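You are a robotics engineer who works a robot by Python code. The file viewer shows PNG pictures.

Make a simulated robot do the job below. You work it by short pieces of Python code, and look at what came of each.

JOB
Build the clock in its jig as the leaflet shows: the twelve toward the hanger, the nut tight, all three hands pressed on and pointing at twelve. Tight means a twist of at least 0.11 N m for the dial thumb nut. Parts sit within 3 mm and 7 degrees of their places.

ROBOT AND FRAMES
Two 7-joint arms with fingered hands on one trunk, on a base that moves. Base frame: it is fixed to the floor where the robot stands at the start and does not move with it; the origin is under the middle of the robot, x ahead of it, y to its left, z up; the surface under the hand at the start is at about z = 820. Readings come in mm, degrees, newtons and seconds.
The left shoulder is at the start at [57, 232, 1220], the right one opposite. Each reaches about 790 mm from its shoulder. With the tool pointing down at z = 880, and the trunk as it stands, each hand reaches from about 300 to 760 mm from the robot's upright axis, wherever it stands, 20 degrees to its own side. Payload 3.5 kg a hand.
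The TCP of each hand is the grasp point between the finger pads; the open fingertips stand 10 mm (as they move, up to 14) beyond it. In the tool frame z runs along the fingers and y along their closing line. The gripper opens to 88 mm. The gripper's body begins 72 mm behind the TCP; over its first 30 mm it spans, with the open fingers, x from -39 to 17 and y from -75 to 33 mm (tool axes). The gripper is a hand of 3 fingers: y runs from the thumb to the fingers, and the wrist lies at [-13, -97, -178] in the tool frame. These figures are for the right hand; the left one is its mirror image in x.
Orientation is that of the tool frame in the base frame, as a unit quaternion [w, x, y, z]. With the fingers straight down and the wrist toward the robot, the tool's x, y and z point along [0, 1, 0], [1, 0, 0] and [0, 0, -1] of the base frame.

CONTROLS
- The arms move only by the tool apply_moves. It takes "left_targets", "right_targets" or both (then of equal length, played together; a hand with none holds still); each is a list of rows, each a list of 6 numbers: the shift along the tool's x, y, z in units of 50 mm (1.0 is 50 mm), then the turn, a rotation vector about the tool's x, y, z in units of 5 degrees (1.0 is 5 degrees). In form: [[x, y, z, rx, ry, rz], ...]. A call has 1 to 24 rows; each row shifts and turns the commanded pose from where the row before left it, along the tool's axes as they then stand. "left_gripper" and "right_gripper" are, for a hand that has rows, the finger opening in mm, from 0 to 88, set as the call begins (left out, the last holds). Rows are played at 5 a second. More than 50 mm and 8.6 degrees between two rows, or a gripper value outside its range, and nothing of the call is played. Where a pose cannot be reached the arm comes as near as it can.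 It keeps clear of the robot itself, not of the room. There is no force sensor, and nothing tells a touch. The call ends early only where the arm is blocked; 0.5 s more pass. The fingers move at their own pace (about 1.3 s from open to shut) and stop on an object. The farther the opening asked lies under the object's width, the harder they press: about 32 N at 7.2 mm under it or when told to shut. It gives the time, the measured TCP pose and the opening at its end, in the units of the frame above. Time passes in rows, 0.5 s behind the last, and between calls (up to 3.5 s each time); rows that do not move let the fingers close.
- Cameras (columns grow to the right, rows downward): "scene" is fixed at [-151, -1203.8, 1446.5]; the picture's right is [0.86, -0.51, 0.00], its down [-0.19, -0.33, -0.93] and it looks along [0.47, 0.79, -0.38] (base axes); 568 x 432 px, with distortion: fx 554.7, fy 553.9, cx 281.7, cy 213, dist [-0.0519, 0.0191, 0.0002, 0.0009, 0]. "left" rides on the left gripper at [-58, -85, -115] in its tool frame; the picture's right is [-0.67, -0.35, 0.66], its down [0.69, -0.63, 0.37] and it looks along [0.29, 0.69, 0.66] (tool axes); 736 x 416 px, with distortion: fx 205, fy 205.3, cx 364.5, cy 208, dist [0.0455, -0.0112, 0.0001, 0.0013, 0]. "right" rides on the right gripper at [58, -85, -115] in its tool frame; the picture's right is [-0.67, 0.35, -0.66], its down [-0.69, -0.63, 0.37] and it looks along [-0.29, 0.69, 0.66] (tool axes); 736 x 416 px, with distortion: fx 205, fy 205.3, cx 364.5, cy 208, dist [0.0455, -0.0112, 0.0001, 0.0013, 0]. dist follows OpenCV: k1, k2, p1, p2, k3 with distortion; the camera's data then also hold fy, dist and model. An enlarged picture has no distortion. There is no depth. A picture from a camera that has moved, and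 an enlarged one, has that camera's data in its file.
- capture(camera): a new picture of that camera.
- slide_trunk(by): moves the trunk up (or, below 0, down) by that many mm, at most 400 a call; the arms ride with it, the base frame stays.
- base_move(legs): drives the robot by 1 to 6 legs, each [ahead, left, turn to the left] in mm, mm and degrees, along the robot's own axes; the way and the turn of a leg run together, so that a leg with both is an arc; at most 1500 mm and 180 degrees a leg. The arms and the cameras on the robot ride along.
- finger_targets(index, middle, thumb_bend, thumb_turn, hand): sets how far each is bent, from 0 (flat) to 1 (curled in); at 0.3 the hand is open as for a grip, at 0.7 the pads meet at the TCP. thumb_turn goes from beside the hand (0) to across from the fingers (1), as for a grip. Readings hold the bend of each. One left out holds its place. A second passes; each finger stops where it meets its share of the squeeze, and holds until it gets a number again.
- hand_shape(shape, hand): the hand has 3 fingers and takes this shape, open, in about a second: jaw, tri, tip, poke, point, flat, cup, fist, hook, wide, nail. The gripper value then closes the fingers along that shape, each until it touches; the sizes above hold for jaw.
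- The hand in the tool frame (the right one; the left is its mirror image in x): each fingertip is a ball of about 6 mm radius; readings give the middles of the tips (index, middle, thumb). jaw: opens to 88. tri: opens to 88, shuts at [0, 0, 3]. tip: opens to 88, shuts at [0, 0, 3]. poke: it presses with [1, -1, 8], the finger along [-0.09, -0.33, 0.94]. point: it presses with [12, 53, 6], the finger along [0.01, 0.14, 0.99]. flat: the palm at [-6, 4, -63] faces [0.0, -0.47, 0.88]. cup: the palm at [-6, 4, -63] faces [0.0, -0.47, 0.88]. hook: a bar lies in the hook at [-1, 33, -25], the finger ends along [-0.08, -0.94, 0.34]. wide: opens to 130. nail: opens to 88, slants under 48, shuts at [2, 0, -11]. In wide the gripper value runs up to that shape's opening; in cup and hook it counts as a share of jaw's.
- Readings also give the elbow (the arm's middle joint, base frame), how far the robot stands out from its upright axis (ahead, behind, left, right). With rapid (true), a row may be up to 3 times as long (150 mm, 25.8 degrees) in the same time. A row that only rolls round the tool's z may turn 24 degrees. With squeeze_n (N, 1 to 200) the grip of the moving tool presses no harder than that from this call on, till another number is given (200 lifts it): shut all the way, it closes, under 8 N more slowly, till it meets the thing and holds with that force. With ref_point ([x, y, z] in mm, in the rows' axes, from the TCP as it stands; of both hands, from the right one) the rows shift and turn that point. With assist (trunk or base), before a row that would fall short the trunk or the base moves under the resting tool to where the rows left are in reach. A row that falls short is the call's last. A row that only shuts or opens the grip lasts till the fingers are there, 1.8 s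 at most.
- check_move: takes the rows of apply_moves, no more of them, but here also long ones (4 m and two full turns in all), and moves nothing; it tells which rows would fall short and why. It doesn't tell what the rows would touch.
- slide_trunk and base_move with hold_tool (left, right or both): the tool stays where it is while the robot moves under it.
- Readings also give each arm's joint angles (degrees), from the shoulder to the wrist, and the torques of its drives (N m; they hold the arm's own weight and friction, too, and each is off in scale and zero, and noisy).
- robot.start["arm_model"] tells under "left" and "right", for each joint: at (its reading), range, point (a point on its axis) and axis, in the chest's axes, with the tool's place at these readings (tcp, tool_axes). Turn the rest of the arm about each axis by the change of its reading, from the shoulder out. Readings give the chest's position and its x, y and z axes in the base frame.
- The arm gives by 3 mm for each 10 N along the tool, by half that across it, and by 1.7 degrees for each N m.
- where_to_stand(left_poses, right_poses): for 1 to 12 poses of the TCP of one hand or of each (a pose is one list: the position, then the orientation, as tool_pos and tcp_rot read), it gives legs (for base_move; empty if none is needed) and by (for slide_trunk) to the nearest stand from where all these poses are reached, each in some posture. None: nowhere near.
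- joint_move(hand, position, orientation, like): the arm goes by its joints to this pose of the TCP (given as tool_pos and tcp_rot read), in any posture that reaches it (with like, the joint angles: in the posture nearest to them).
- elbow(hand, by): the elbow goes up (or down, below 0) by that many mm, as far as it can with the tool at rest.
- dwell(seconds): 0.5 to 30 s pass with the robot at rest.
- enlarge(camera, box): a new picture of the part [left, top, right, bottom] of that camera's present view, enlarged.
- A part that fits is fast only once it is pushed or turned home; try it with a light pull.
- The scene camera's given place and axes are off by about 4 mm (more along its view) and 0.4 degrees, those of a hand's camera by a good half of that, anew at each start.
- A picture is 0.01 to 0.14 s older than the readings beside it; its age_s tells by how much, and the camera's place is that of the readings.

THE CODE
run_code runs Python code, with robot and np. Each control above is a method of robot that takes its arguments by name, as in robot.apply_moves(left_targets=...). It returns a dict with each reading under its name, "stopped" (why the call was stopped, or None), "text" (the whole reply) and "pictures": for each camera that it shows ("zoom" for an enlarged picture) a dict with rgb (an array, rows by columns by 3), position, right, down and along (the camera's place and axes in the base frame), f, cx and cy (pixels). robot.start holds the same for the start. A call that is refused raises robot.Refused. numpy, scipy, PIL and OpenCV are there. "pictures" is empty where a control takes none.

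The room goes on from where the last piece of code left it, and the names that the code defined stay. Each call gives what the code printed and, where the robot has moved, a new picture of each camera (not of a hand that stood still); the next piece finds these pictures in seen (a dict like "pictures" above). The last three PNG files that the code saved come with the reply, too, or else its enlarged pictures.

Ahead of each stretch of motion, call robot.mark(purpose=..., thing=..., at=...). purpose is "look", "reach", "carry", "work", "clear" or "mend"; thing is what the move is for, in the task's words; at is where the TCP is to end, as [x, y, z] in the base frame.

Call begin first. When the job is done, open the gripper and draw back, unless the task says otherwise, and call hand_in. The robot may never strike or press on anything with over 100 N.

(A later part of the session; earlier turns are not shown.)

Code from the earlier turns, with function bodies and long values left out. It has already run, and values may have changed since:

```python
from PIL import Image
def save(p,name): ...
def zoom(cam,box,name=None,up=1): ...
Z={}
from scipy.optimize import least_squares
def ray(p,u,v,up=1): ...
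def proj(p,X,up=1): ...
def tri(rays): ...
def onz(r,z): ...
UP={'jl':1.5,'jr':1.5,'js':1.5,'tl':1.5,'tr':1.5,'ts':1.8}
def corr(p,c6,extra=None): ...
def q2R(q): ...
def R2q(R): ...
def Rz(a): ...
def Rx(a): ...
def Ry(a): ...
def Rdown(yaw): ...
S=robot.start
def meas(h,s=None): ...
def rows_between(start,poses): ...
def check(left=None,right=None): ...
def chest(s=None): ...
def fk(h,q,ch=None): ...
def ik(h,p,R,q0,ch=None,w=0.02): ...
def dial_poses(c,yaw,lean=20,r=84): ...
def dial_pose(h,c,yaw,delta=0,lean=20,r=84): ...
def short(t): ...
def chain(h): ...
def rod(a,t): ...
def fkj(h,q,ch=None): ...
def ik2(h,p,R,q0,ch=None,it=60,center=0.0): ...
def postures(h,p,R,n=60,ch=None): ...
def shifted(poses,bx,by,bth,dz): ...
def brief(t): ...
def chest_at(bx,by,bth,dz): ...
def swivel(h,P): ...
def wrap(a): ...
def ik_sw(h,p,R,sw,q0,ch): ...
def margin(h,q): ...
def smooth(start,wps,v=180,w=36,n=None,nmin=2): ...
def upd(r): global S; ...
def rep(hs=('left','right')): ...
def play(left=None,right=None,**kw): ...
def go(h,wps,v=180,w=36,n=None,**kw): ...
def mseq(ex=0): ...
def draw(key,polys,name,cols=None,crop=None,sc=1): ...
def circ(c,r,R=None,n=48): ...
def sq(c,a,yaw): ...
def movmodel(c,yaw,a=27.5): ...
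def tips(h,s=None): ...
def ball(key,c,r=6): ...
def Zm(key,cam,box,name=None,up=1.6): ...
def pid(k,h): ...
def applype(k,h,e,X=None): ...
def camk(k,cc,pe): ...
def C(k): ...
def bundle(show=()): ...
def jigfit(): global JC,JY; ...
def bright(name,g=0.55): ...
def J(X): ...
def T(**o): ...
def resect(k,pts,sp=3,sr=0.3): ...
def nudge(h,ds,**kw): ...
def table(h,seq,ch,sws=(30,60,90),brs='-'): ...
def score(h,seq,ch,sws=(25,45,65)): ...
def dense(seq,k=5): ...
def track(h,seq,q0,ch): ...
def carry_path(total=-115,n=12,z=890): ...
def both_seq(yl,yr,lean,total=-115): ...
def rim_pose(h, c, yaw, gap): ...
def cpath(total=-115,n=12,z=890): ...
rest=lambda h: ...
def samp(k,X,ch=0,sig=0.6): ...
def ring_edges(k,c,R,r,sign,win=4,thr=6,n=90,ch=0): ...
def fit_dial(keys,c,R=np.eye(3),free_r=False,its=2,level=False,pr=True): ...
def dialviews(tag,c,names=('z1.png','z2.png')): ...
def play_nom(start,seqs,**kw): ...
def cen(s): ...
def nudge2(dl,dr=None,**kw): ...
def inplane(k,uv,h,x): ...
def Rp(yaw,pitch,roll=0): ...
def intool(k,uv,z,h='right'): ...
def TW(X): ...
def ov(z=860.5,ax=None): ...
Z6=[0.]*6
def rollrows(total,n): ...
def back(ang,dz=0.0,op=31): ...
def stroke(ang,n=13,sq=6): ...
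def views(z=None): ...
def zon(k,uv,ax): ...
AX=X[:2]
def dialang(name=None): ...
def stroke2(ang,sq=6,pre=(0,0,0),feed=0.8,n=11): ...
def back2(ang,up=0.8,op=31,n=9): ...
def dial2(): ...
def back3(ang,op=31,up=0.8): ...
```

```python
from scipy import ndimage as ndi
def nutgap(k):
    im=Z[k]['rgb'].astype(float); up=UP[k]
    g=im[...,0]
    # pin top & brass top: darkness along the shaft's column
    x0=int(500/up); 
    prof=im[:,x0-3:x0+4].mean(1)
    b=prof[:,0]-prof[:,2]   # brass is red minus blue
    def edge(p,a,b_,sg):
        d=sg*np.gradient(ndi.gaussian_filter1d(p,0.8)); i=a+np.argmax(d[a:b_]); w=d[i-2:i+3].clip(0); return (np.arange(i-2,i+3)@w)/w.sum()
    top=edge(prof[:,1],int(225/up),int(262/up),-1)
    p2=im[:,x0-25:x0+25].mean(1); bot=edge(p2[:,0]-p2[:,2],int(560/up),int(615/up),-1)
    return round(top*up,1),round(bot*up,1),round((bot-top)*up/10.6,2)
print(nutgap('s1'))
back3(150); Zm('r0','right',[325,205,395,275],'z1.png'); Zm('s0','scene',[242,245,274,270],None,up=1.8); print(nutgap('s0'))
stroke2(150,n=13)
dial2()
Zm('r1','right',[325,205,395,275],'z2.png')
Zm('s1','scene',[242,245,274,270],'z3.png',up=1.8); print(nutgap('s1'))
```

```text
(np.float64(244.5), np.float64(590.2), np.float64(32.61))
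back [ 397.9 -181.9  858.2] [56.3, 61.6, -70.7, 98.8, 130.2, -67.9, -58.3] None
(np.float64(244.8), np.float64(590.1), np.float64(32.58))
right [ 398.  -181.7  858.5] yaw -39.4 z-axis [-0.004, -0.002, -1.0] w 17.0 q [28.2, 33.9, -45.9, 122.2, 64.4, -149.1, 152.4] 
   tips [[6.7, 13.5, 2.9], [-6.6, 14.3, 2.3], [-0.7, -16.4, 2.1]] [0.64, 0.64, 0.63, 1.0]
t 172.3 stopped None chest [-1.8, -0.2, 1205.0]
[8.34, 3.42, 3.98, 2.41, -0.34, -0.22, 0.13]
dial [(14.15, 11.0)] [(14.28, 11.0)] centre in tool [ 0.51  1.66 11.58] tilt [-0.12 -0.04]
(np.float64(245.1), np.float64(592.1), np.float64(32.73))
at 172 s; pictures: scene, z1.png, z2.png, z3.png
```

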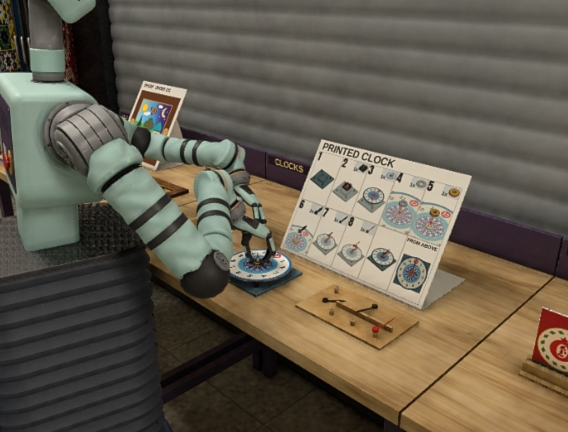

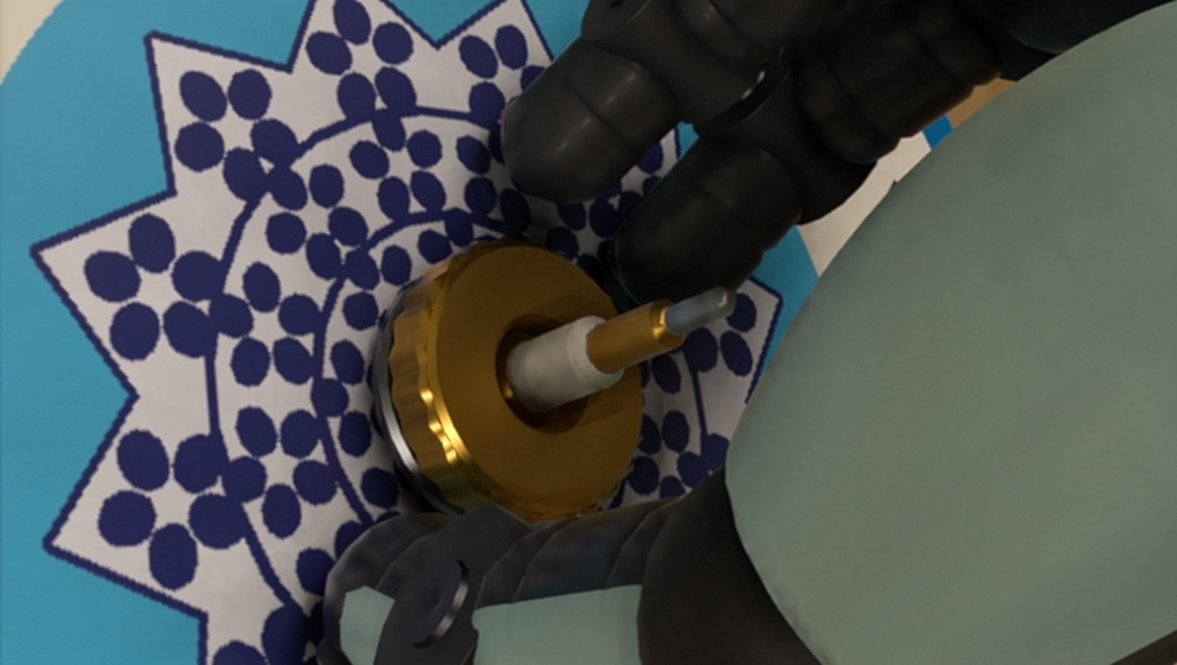

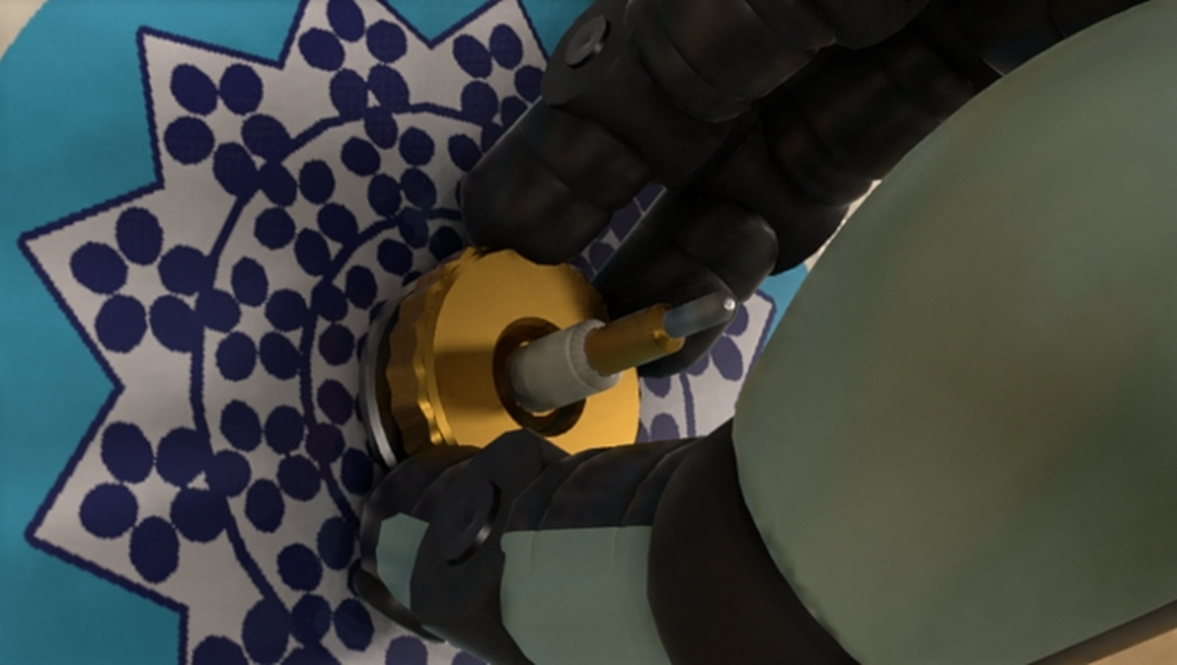

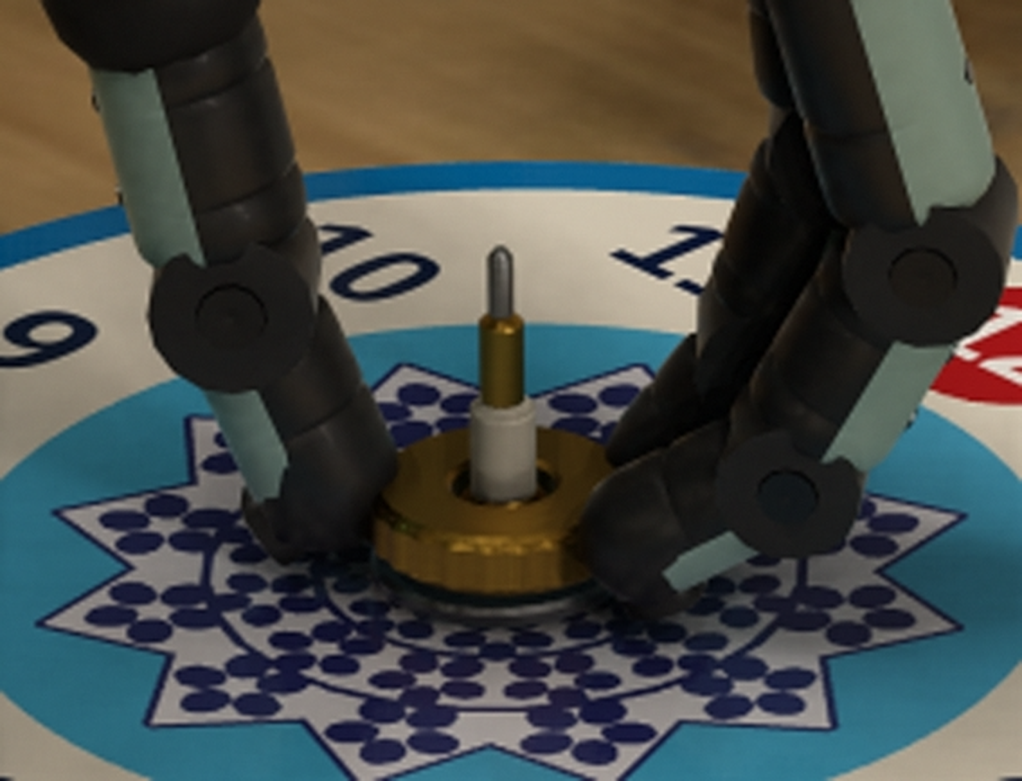

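```python
Zm('rA','right',[325,205,395,275],None)
rows=[Z6,[0,0,-3/50,0,0,0],[0,0,0,0,0,-2.4],[0,0,0,0,0,-4],[0,0,0,0,0,-4],[0,0,0,0,0,-2.4],[0,0,2/50,-0.2,0,-1.2],[0,0,1.1/50,-0.2,0,0]]
r=upd(robot.apply_moves(right_targets=rows,right_gripper=30)); rep(['right']); dial2()
Zm('lA','left',[405,100,450,140],'z1.png'); Zm('s0','scene',[242,245,274,270],'z3.png',up=1.8); print(nutgap('s0'))
r=upd(robot.apply_moves(right_targets=[Z6],right_gripper=0,squeeze_n=13)); rep(['right']); print(S['right_joint torques']); dial2()
Zm('rB','right',[325,205,395,275],'z2.png'); Zm('lB','left',[405,100,450,140],'z1.png'); Zm('sB','scene',[242,245,274,270],'z3.png',up=1.8)
```

```text
right [ 399.1 -182.6  859. ] yaw 30.3 z-axis [0.025, 0.011, -1.0] w 29.4 q [38.0, 66.6, -61.1, 126.3, 46.0, -59.2, 65.3] 
   tips [[7.4, 21.0, 2.5], [-7.4, 21.3, 3.9], [-0.1, -22.3, 2.8]] [0.56, 0.56, 0.57, 1.0]
t 175.1 stopped None chest [-3.0, -0.8, 1204.7]
dial [(14.21, 10.9)] [] centre in tool [ 1.89  1.64 10.88] tilt [-0.02 -0.06]
(np.float64(244.5), np.float64(592.2), np.float64(32.81))
right [ 399.2 -182.5  858.8] yaw 30.2 z-axis [0.022, 0.01, -1.0] w 13.7 q [38.0, 66.6, -61.1, 126.3, 46.0, -59.3, 65.4] 
   tips [[7.7, 12.7, 3.1], [-7.6, 12.2, 3.3], [0.1, -15.5, 3.6]] [0.64, 0.64, 0.63, 1.0]
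t 176.6 stopped None chest [-2.8, -0.7, 1204.7]
[7.63, 6.53, 4.42, 1.84, 0.08, 0.13, 0.07]
dial [(14.49, 11.0)] [] centre in tool [ 1.93  1.52 10.68] tilt [-0.02 -0.06]
at 177 s; pictures: scene, right, z2.png, z1.png, z3.png
```

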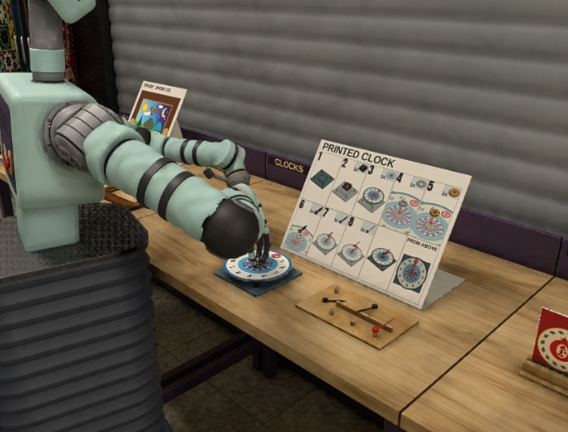

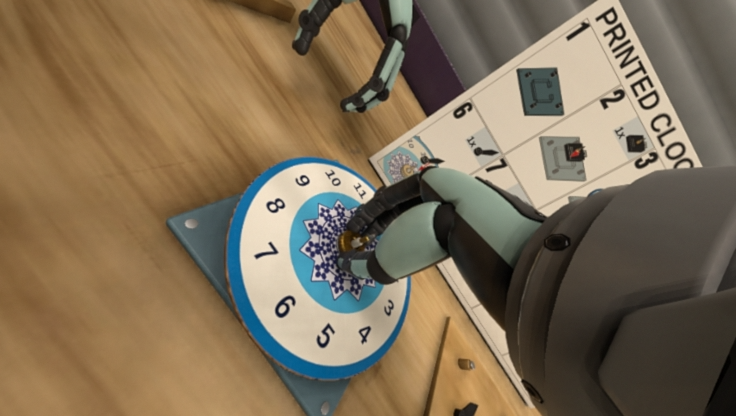

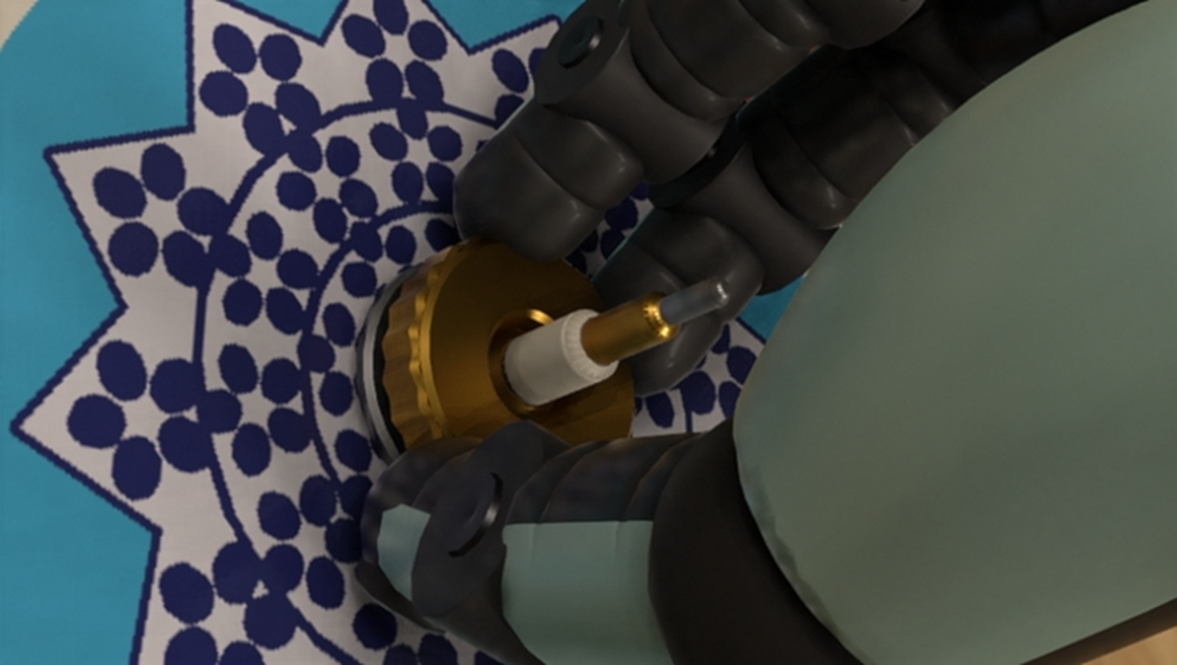

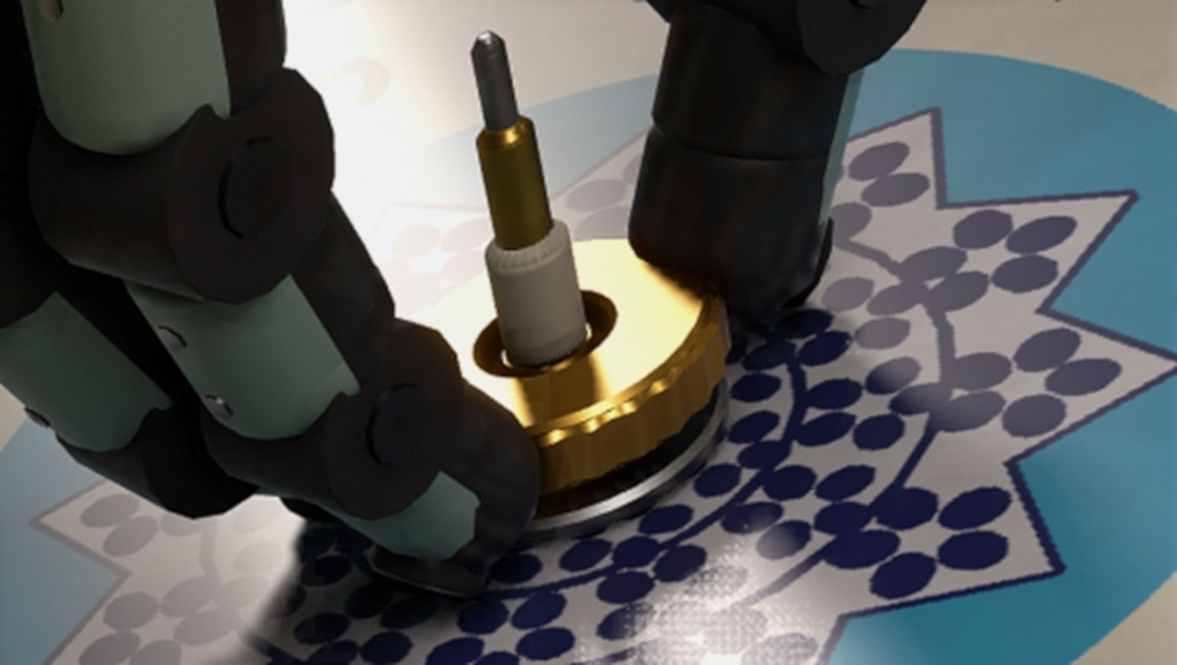

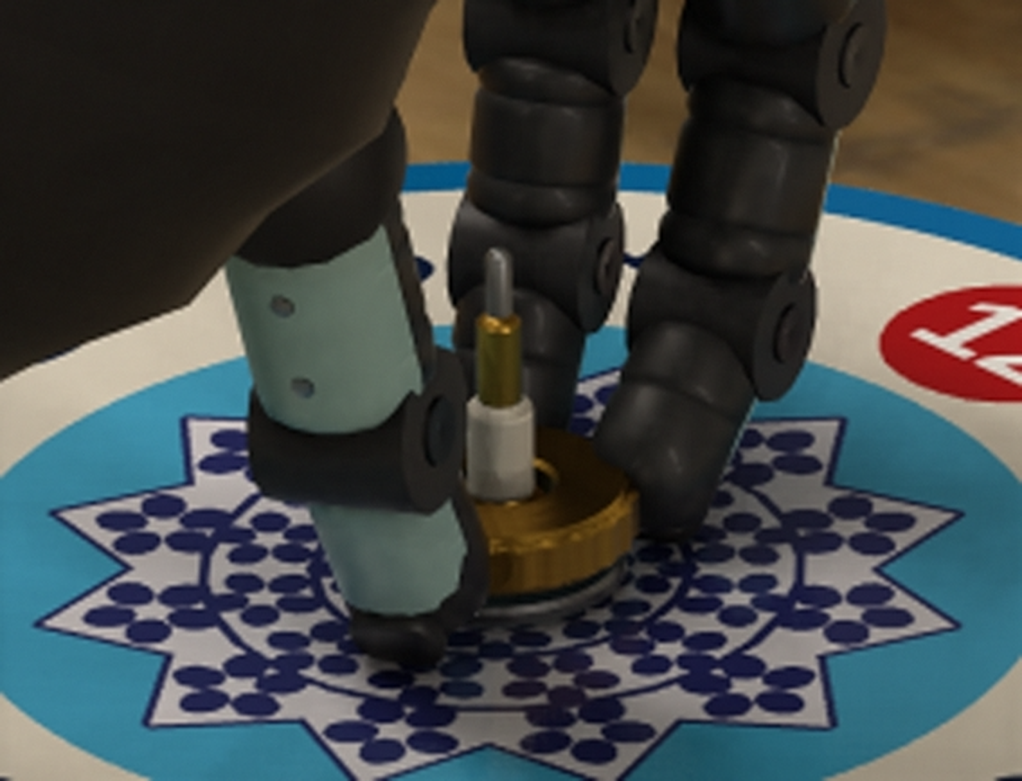

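```python
nudge('right',[[0,0,0,0,0,-a] for a in (3,6,7,7,6,3)]); rep(['right']); print(S['right_joint torques']); dial2()
Zm('lC','left',[405,100,450,140],'z1.png'); Zm('sC','scene',[242,245,274,270],None,up=1.8); print(nutgap('sC'))
nudge('right',[[0,0,0,0,0,-a] for a in (2,3.5,2)]); rep(['right']); print(S['right_joint torques']); dial2()
Zm('lD','left',[405,100,450,140],'z2.png'); Zm('sD','scene',[242,245,274,270],'z3.png',up=1.8); print(nutgap('sD')); Zm('rD','right',[325,205,395,275],None);
```

```text
right [ 398.  -183.5  858.7] yaw -1.4 z-axis [0.034, 0.002, -0.999] w 13.1 q [32.2, 54.7, -55.5, 129.2, 43.5, -96.4, 105.1] 
   tips [[7.3, 12.8, 2.9], [-6.9, 11.0, 3.0], [-3.4, -13.9, 1.5]] [0.64, 0.66, 0.62, 1.0]
t 178.1 stopped None chest [-2.4, -1.2, 1204.5]
[6.83, 4.04, 4.16, 2.94, 0.3, 0.75, 0.19]
dial [(14.29, 11.0)] [(14.3, 11.0)] centre in tool [ 2.39  1.19 12.16] tilt [-0.12  0.26]
(np.float64(243.4), np.float64(590.4), np.float64(32.73))
right [ 398.6 -186.2  858.3] yaw -9.2 z-axis [0.034, -0.003, -0.999] w 13.0 q [30.9, 50.9, -53.8, 128.7, 45.5, -106.6, 113.7] 
   tips [[7.3, 12.8, 2.9], [-8.0, 7.6, 1.8], [-1.0, -12.0, 1.0]] [0.63, 0.7, 0.63, 1.0]
t 179.1 stopped None chest [-3.3, -2.8, 1204.6]
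[8.01, 2.22, 4.19, 3.71, 0.2, 1.07, 0.27]
dial [(15.25, 11.0)] [(15.3, 11.0)] centre in tool [ 6.3   0.88 10.91] tilt [-0.14  0.73]
(np.float64(236.2), np.float64(583.0), np.float64(32.71))
at 179 s; pictures: scene, right, z1.png, z2.png, z3.png
```

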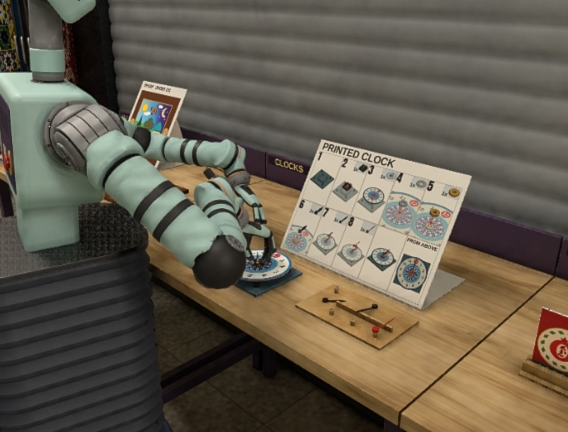

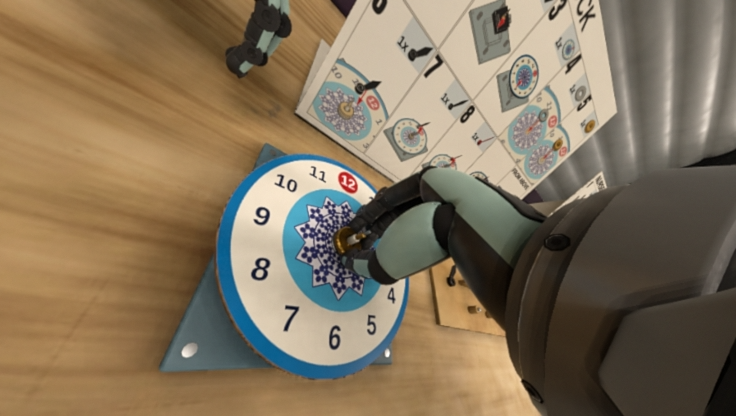

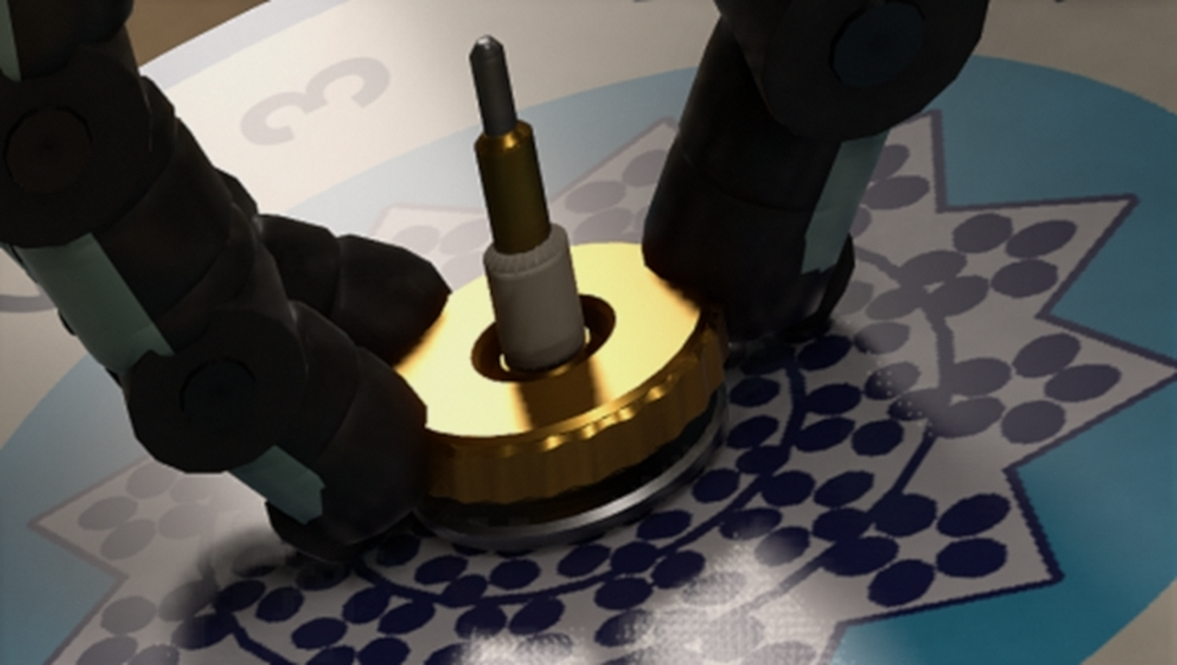

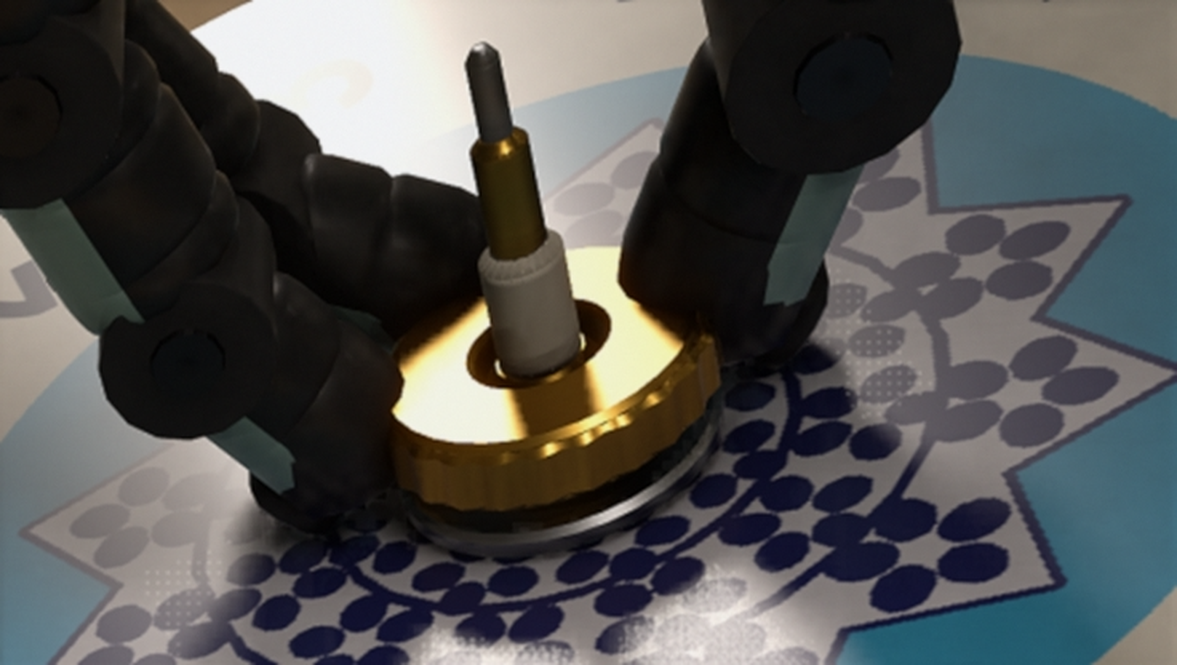

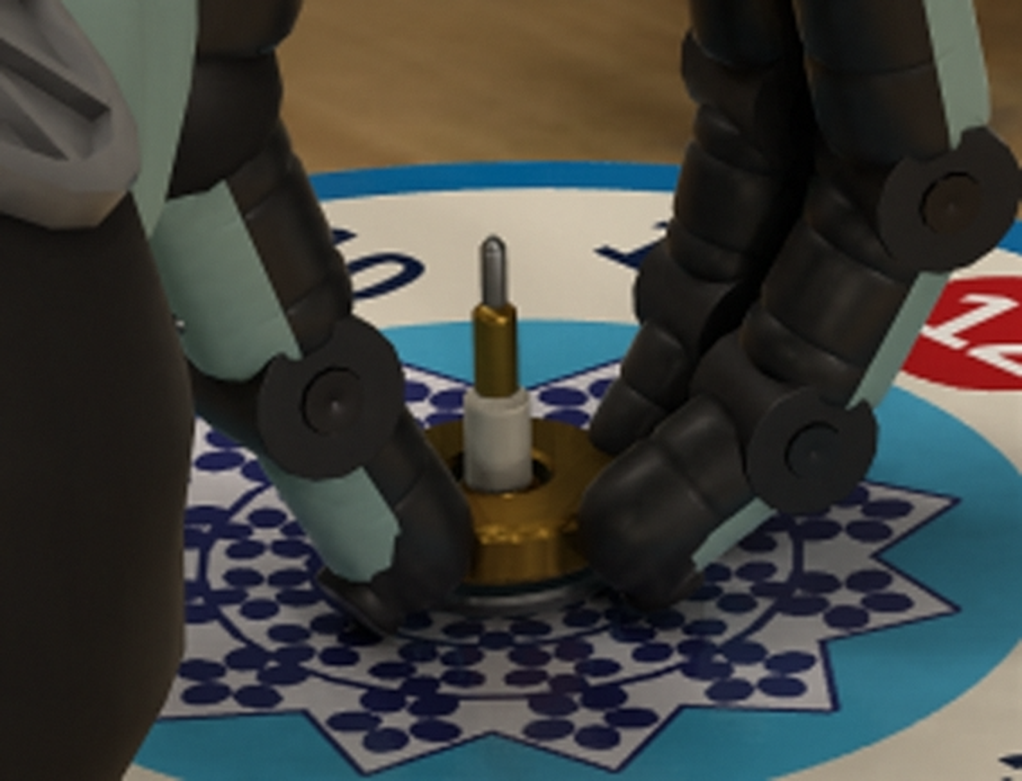

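```python
def pin_xy(k,uv,z=878.65):
    return onz(ray(C(k),*uv,UP[k]),z)
ims=[]
for k,uv in (('lA',None),('lB',(487,32)),('lC',(486,37)),('lD',(483,44))):
    if uv is None: uv=(487,32)
    c=pin_xy(k,uv); print(k,c)
    th=np.radians(np.arange(40,200,0.15)); zz=np.arange(857.5,850.5,-0.045)
    X=np.stack([c[0]+11.2*np.cos(th)[None]+0*zz[:,None],c[1]+11.2*np.sin(th)[None]+0*zz[:,None],zz[:,None]+0*th[None]],-1)
    im=np.stack([np.nan_to_num(samp(k,X,ch)) for ch in range(3)],-1)
    ims.append((255*(im/255)**0.6).astype(np.uint8))
Image.fromarray(np.vstack(ims)).save('z1.png')
```

```text
lA [ 398.57 -182.9   878.65]
lB [ 398.77 -182.63  878.65]
lC [ 397.7  -181.72  878.65]
lD [ 399.93 -180.3   878.65]
at 179 s; pictures: z1.png
```

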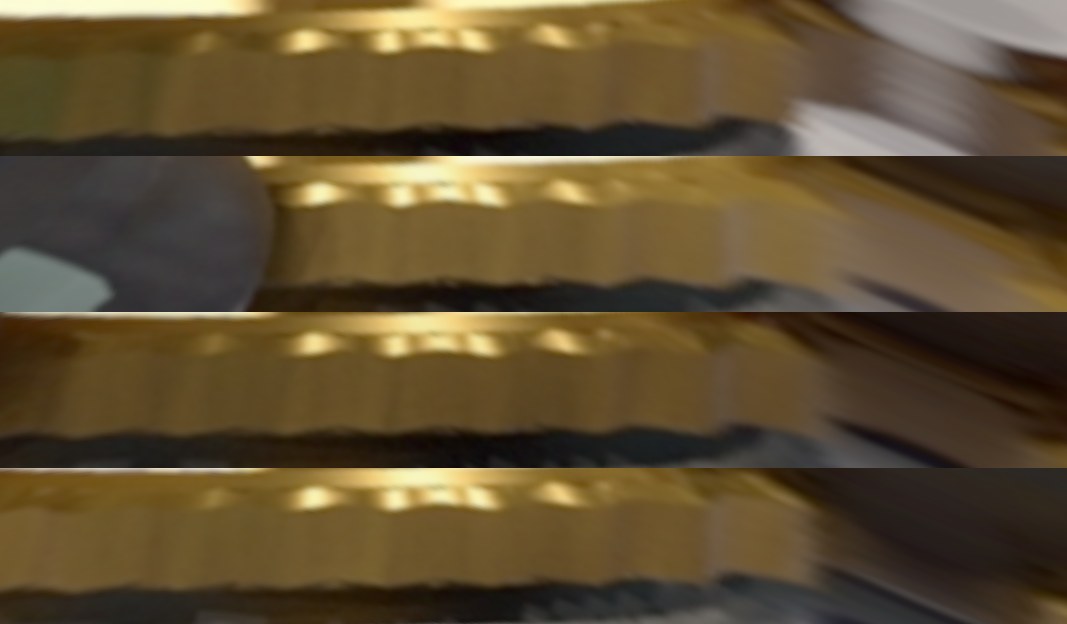

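```python
r=upd(robot.apply_moves(right_targets=[Z6],right_gripper=30)); rep(['right']); print(S['right_joint torques']); dial2()
Zm('lE','left',[405,100,450,140],'z1.png'); Zm('sE','scene',[242,245,274,270],'z3.png',up=1.8); print(nutgap('sE'))
def shift(ka,kb,box,init=(0,0)):
    up=UP[ka]; x0,y0,x1,y1=[int(v/up) for v in box]
    A=Z[ka]['rgb'].astype(float); B=Z[kb]['rgb'].astype(float)
    A=ndi.gaussian_filter(A,(0.7,0.7,0)); B=ndi.gaussian_filter(B,(0.7,0.7,0))
    yy,xx=np.mgrid[y0:y1,x0:x1]
    def f(x):
        return np.concatenate([(ndi.map_coordinates(B[...,c],[yy+x[1],xx+x[0]],order=1)*x[2]+x[3]-A[y0:y1,x0:x1,c]).ravel() for c in range(3)])
    s=least_squares(f,[init[0]/up,init[1]/up,1,0],loss='soft_l1',f_scale=5,diff_step=None,x_scale=[1,1,.1,10]); return s.x[:2]*up
for kb,ini in (('lB',(0,0)),('lC',(-1,5)),('lD',(-4,12)),('lE',(0,0))):
    a=shift('lA',kb,(475,105,580,262),ini); b=shift('lA',kb,(585,285,640,360),a); c=shift('lA',kb,(560,385,690,470),a); d=shift('lA',kb,(760,380,900,480),a)
    print(kb,'shaft',a,'hole',b,'knurl',c,'dial',d)
Image.fromarray(Z['lA']['rgb']).resize((1177,665),Image.LANCZOS).save('z2.png')
```

```text
right [ 398.9 -182.9  858.9] yaw -9.1 z-axis [0.033, -0.001, -0.999] w 32.7 q [31.0, 50.7, -53.8, 128.7, 45.6, -106.6, 113.6] 
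   tips [[7.3, 20.8, 4.9], [-6.4, 21.2, 2.8], [0.3, -24.5, 2.3]] [0.56, 0.56, 0.52, 1.0]
t 180.6 stopped None chest [-1.5, -1.0, 1205.9]
[7.21, 5.79, 4.21, 2.28, 0.04, 0.1, 0.02]
dial [(15.23, 11.0)] [(15.3, 11.0)] centre in tool [ 3.02 -0.09 12.6 ] tilt [-0.01  0.05]
(np.float64(242.7), np.float64(588.6), np.float64(32.64))
lB shaft [ 4.83 -3.28] hole [ 4.59 -2.9 ] knurl [ 5.23 -3.2 ] dial [ 5.22 -3.85]
lC shaft [3.36 1.27] hole [3.64 1.37] knurl [2.69 2.83] dial [4.16 1.43]
lD shaft [-0.94  7.85] hole [-1.03  7.37] knurl [-0.62  9.6 ] dial [0.54 5.97]
lE shaft [-0.15  1.26] hole [-0.01  1.17] knurl [0.52 0.9 ] dial [ 3.2  -1.63]
at 181 s; pictures: scene, right, z1.png, z3.png, z2.png
```

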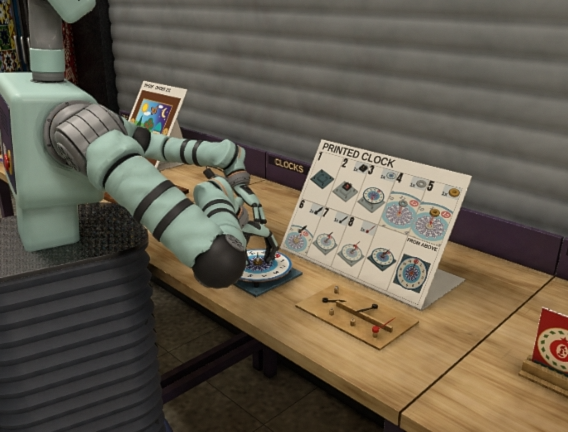

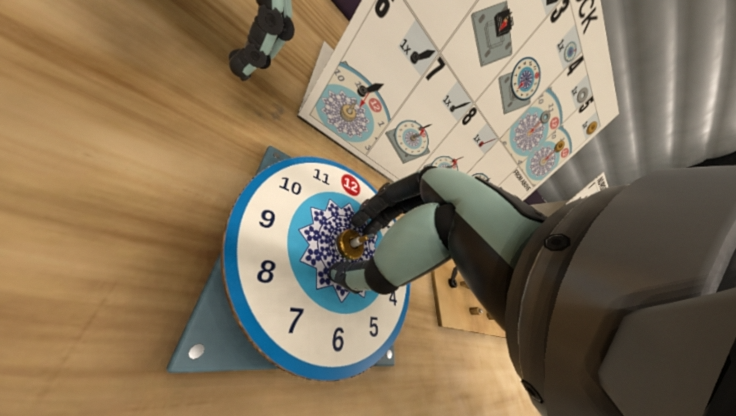

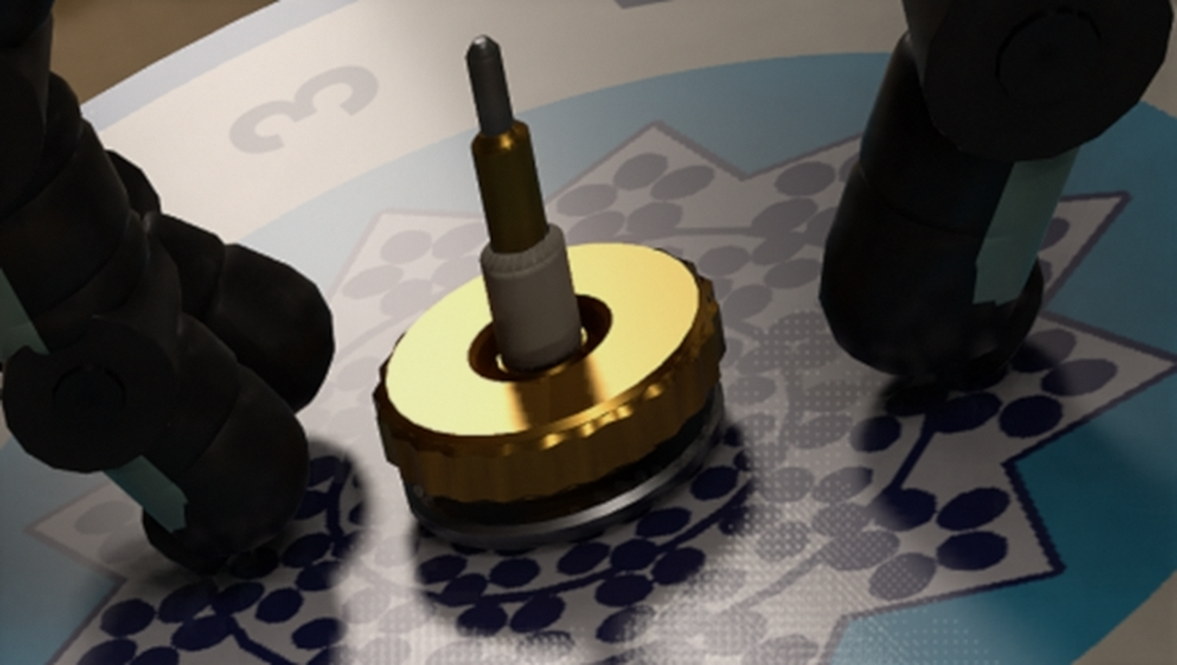

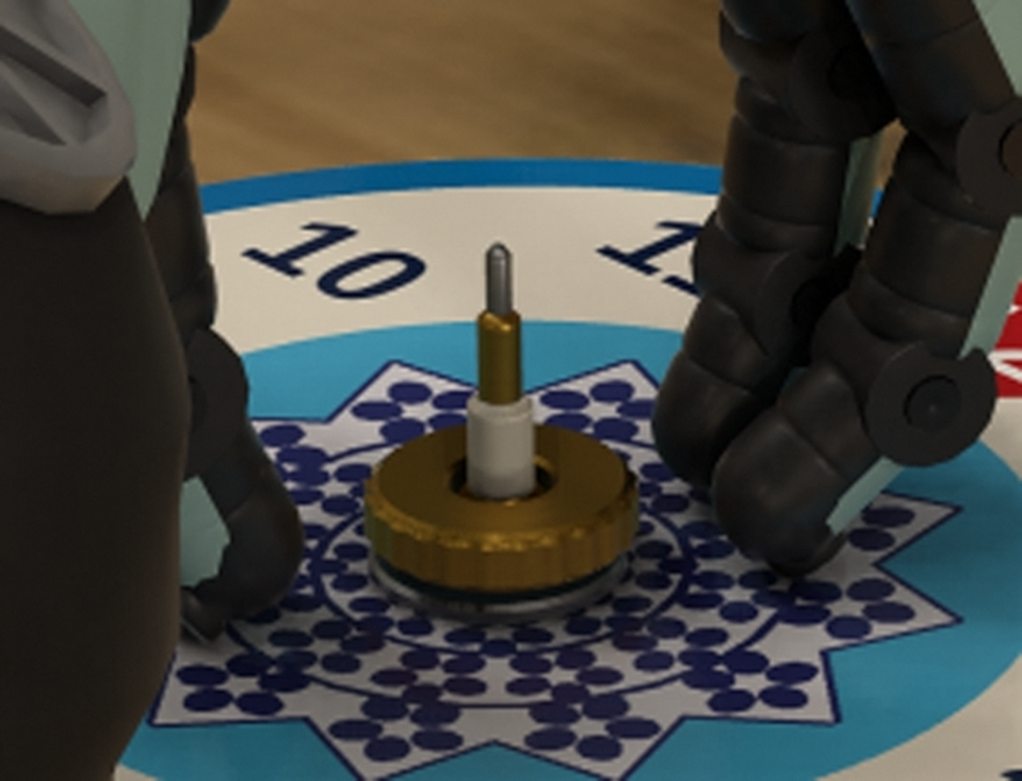

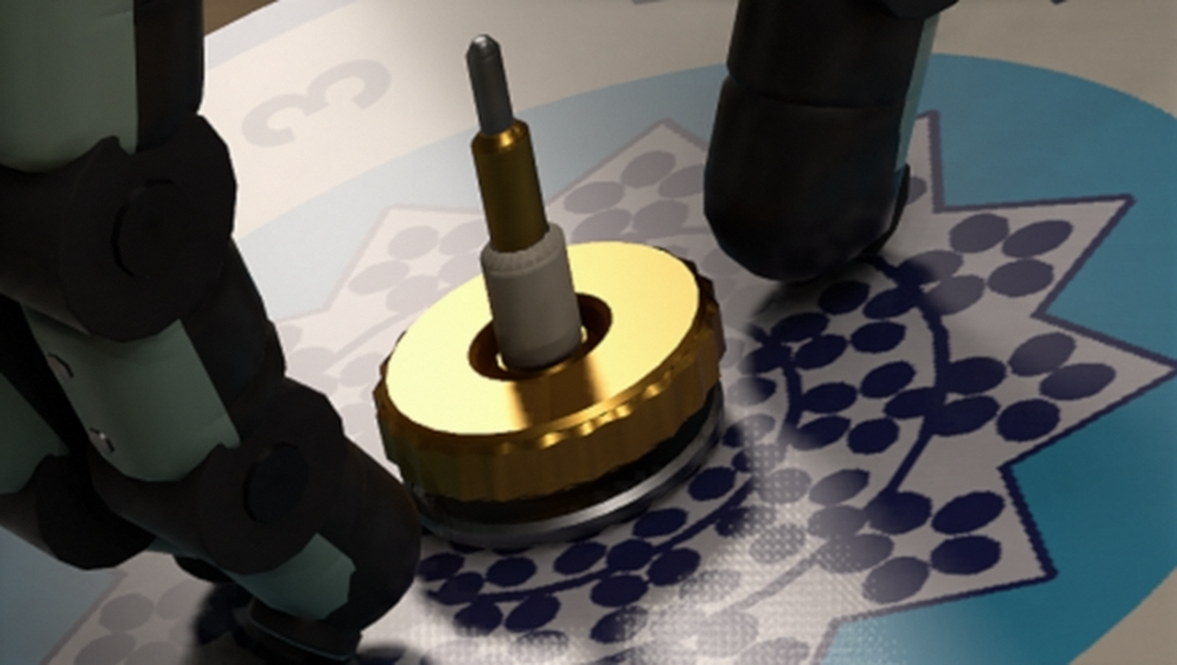

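```python
p,Rt=meas('right'); d=Rt@np.array([2.4,0.2,0])
nudge('right',[[*(d/3)[:2],0.5,0,0,6],[*(d/3)[:2],0,0,0,8.4],[*(d/3)[:2],-0.6,0,0,7],[0,0,-1.0,0,0,3]])
rep(['right']); dial2()
Zm('r1','right',[325,205,395,275],'z2.png'); Zm('lF','left',[405,100,450,140],'z1.png'); Zm('sF','scene',[242,245,274,270],'z3.png',up=1.8)
```

```text
right [ 399.3 -179.2  860. ] yaw 15.0 z-axis [0.025, 0.006, -1.0] w 29.8 q [34.8, 60.9, -57.9, 128.5, 43.0, -77.2, 85.8] 
   tips [[7.3, 20.8, 4.9], [-6.4, 21.2, 2.8], [0.6, -23.2, 3.4]] [0.56, 0.56, 0.56, 1.0]
t 181.7 stopped None chest [-3.2, -0.1, 1204.4]
dial [(15.44, 11.0)] [(21.22, 8.1)] centre in tool [-1.65  0.23 11.85] tilt [ 0.01 -0.02]
at 182 s; pictures: scene, right, z2.png, z1.png, z3.png
```

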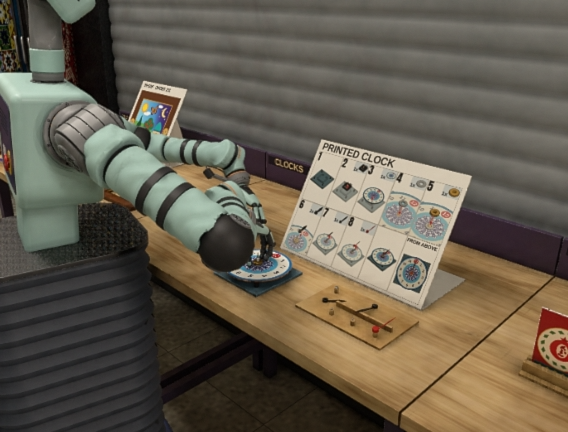

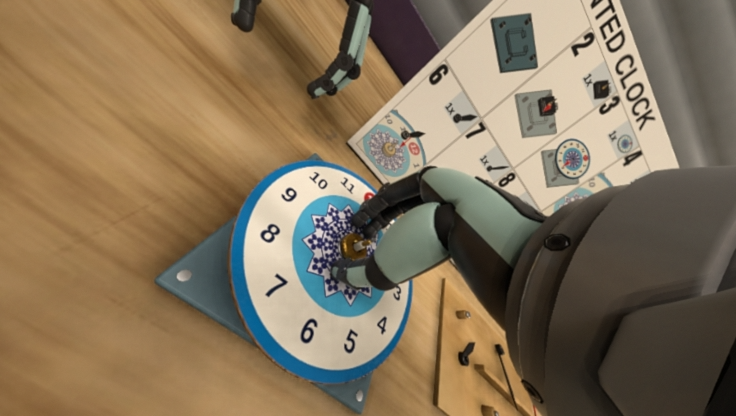

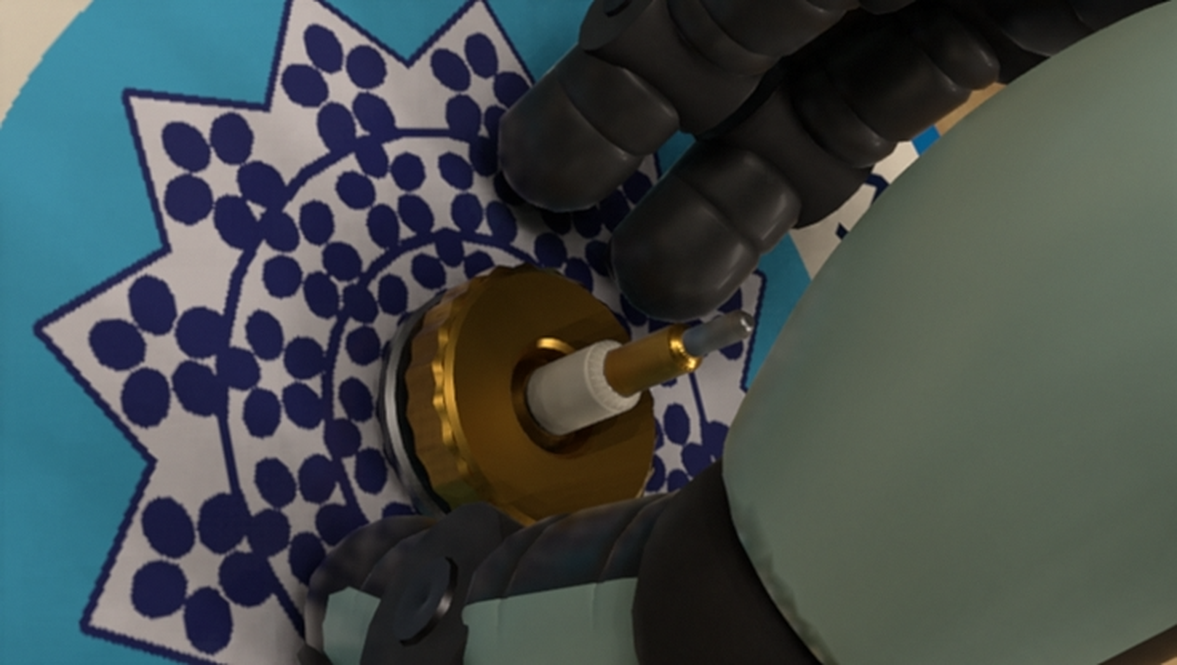

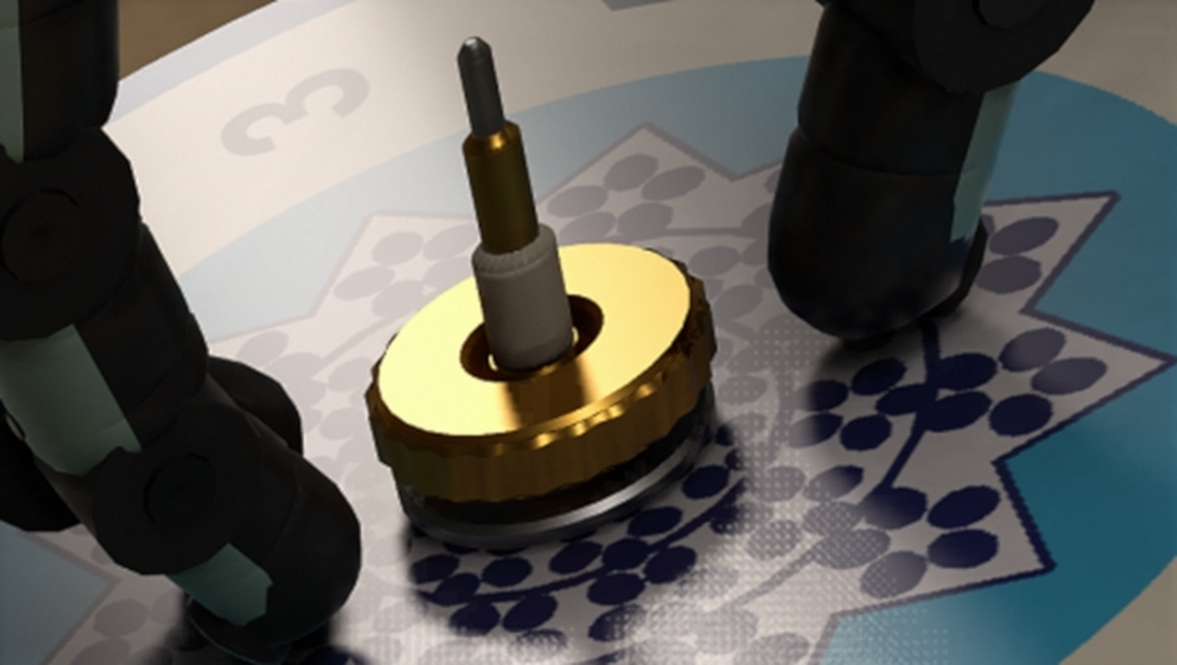

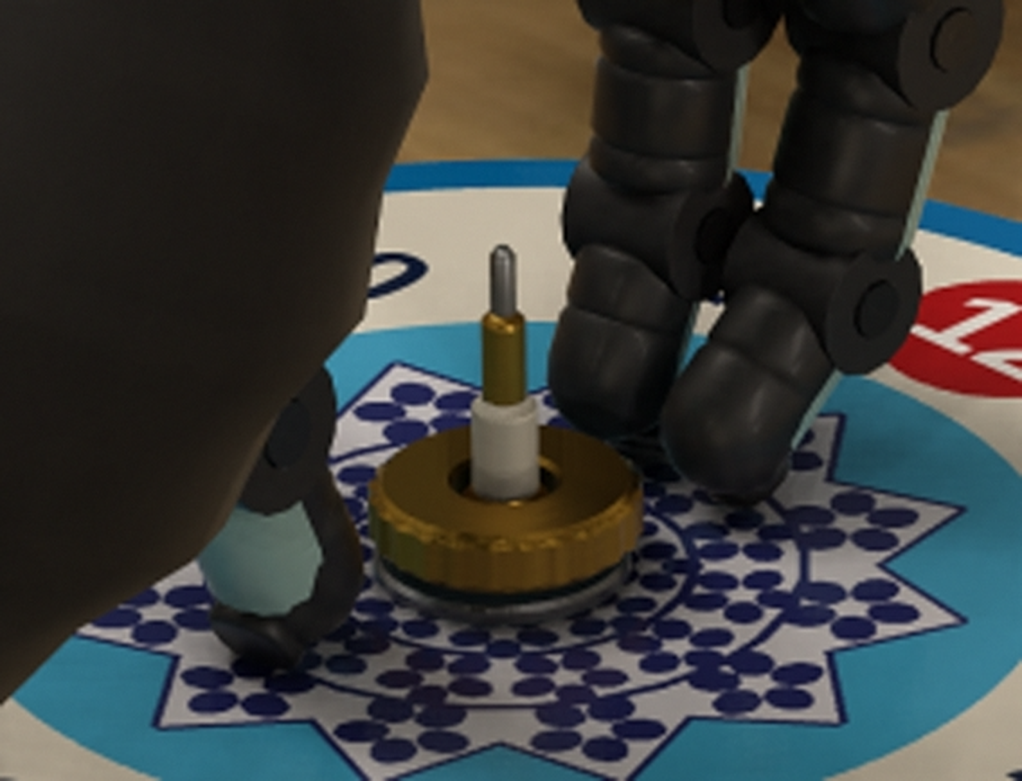

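```python
r=upd(robot.apply_moves(right_targets=[Z6],right_gripper=0,squeeze_n=20)); rep(['right']); print(S['right_joint torques'])
Zm('rG','right',[325,205,395,275],None); Zm('lG','left',[405,100,450,140],'z1.png')
nudge('right',[[0,0,0,0,0,-a] for a in (3,5,6,5,3)]); rep(['right']); print(S['right_joint torques']); dial2()
Zm('lH','left',[405,100,450,140],'z2.png'); Zm('rH','right',[325,205,395,275],None)
Image.fromarray(np.vstack([Z['rG']['rgb'],Z['rH']['rgb']])).save('z3.png')
```

```text
right [ 398.9 -178.9  859.7] yaw 15.1 z-axis [0.022, 0.006, -1.0] w 12.0 q [34.9, 60.9, -58.0, 128.5, 43.2, -77.2, 85.6] 
   tips [[8.7, 9.8, 2.8], [-7.5, 11.9, 2.9], [0.8, -14.4, 2.2]] [0.66, 0.63, 0.64, 1.0]
t 183.0 stopped None chest [-3.3, -0.0, 1204.4]
[6.87, 7.01, 4.41, 0.17, -0.47, -0.32, 0.04]
right [ 398.6 -176.2  859.6] yaw -6.5 z-axis [0.029, 0.007, -1.0] w 8.9 q [32.0, 51.5, -55.0, 128.7, 45.0, -103.3, 111.3] 
   tips [[8.0, 7.5, 3.4], [-8.5, 13.8, 4.3], [-2.6, -11.7, 2.2]] [0.7, 0.63, 0.64, 1.0]
t 184.6 stopped None chest [-3.2, 1.0, 1205.1]
[5.46, 8.31, 4.08, -0.41, -0.41, -1.22, -0.03]
dial [(15.22, 10.9)] [(15.26, 11.0)] centre in tool [-5.47  1.52 12.89] tilt [ 0.11 -0.28]
at 185 s; pictures: scene, right, z1.png, z2.png, z3.png
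```

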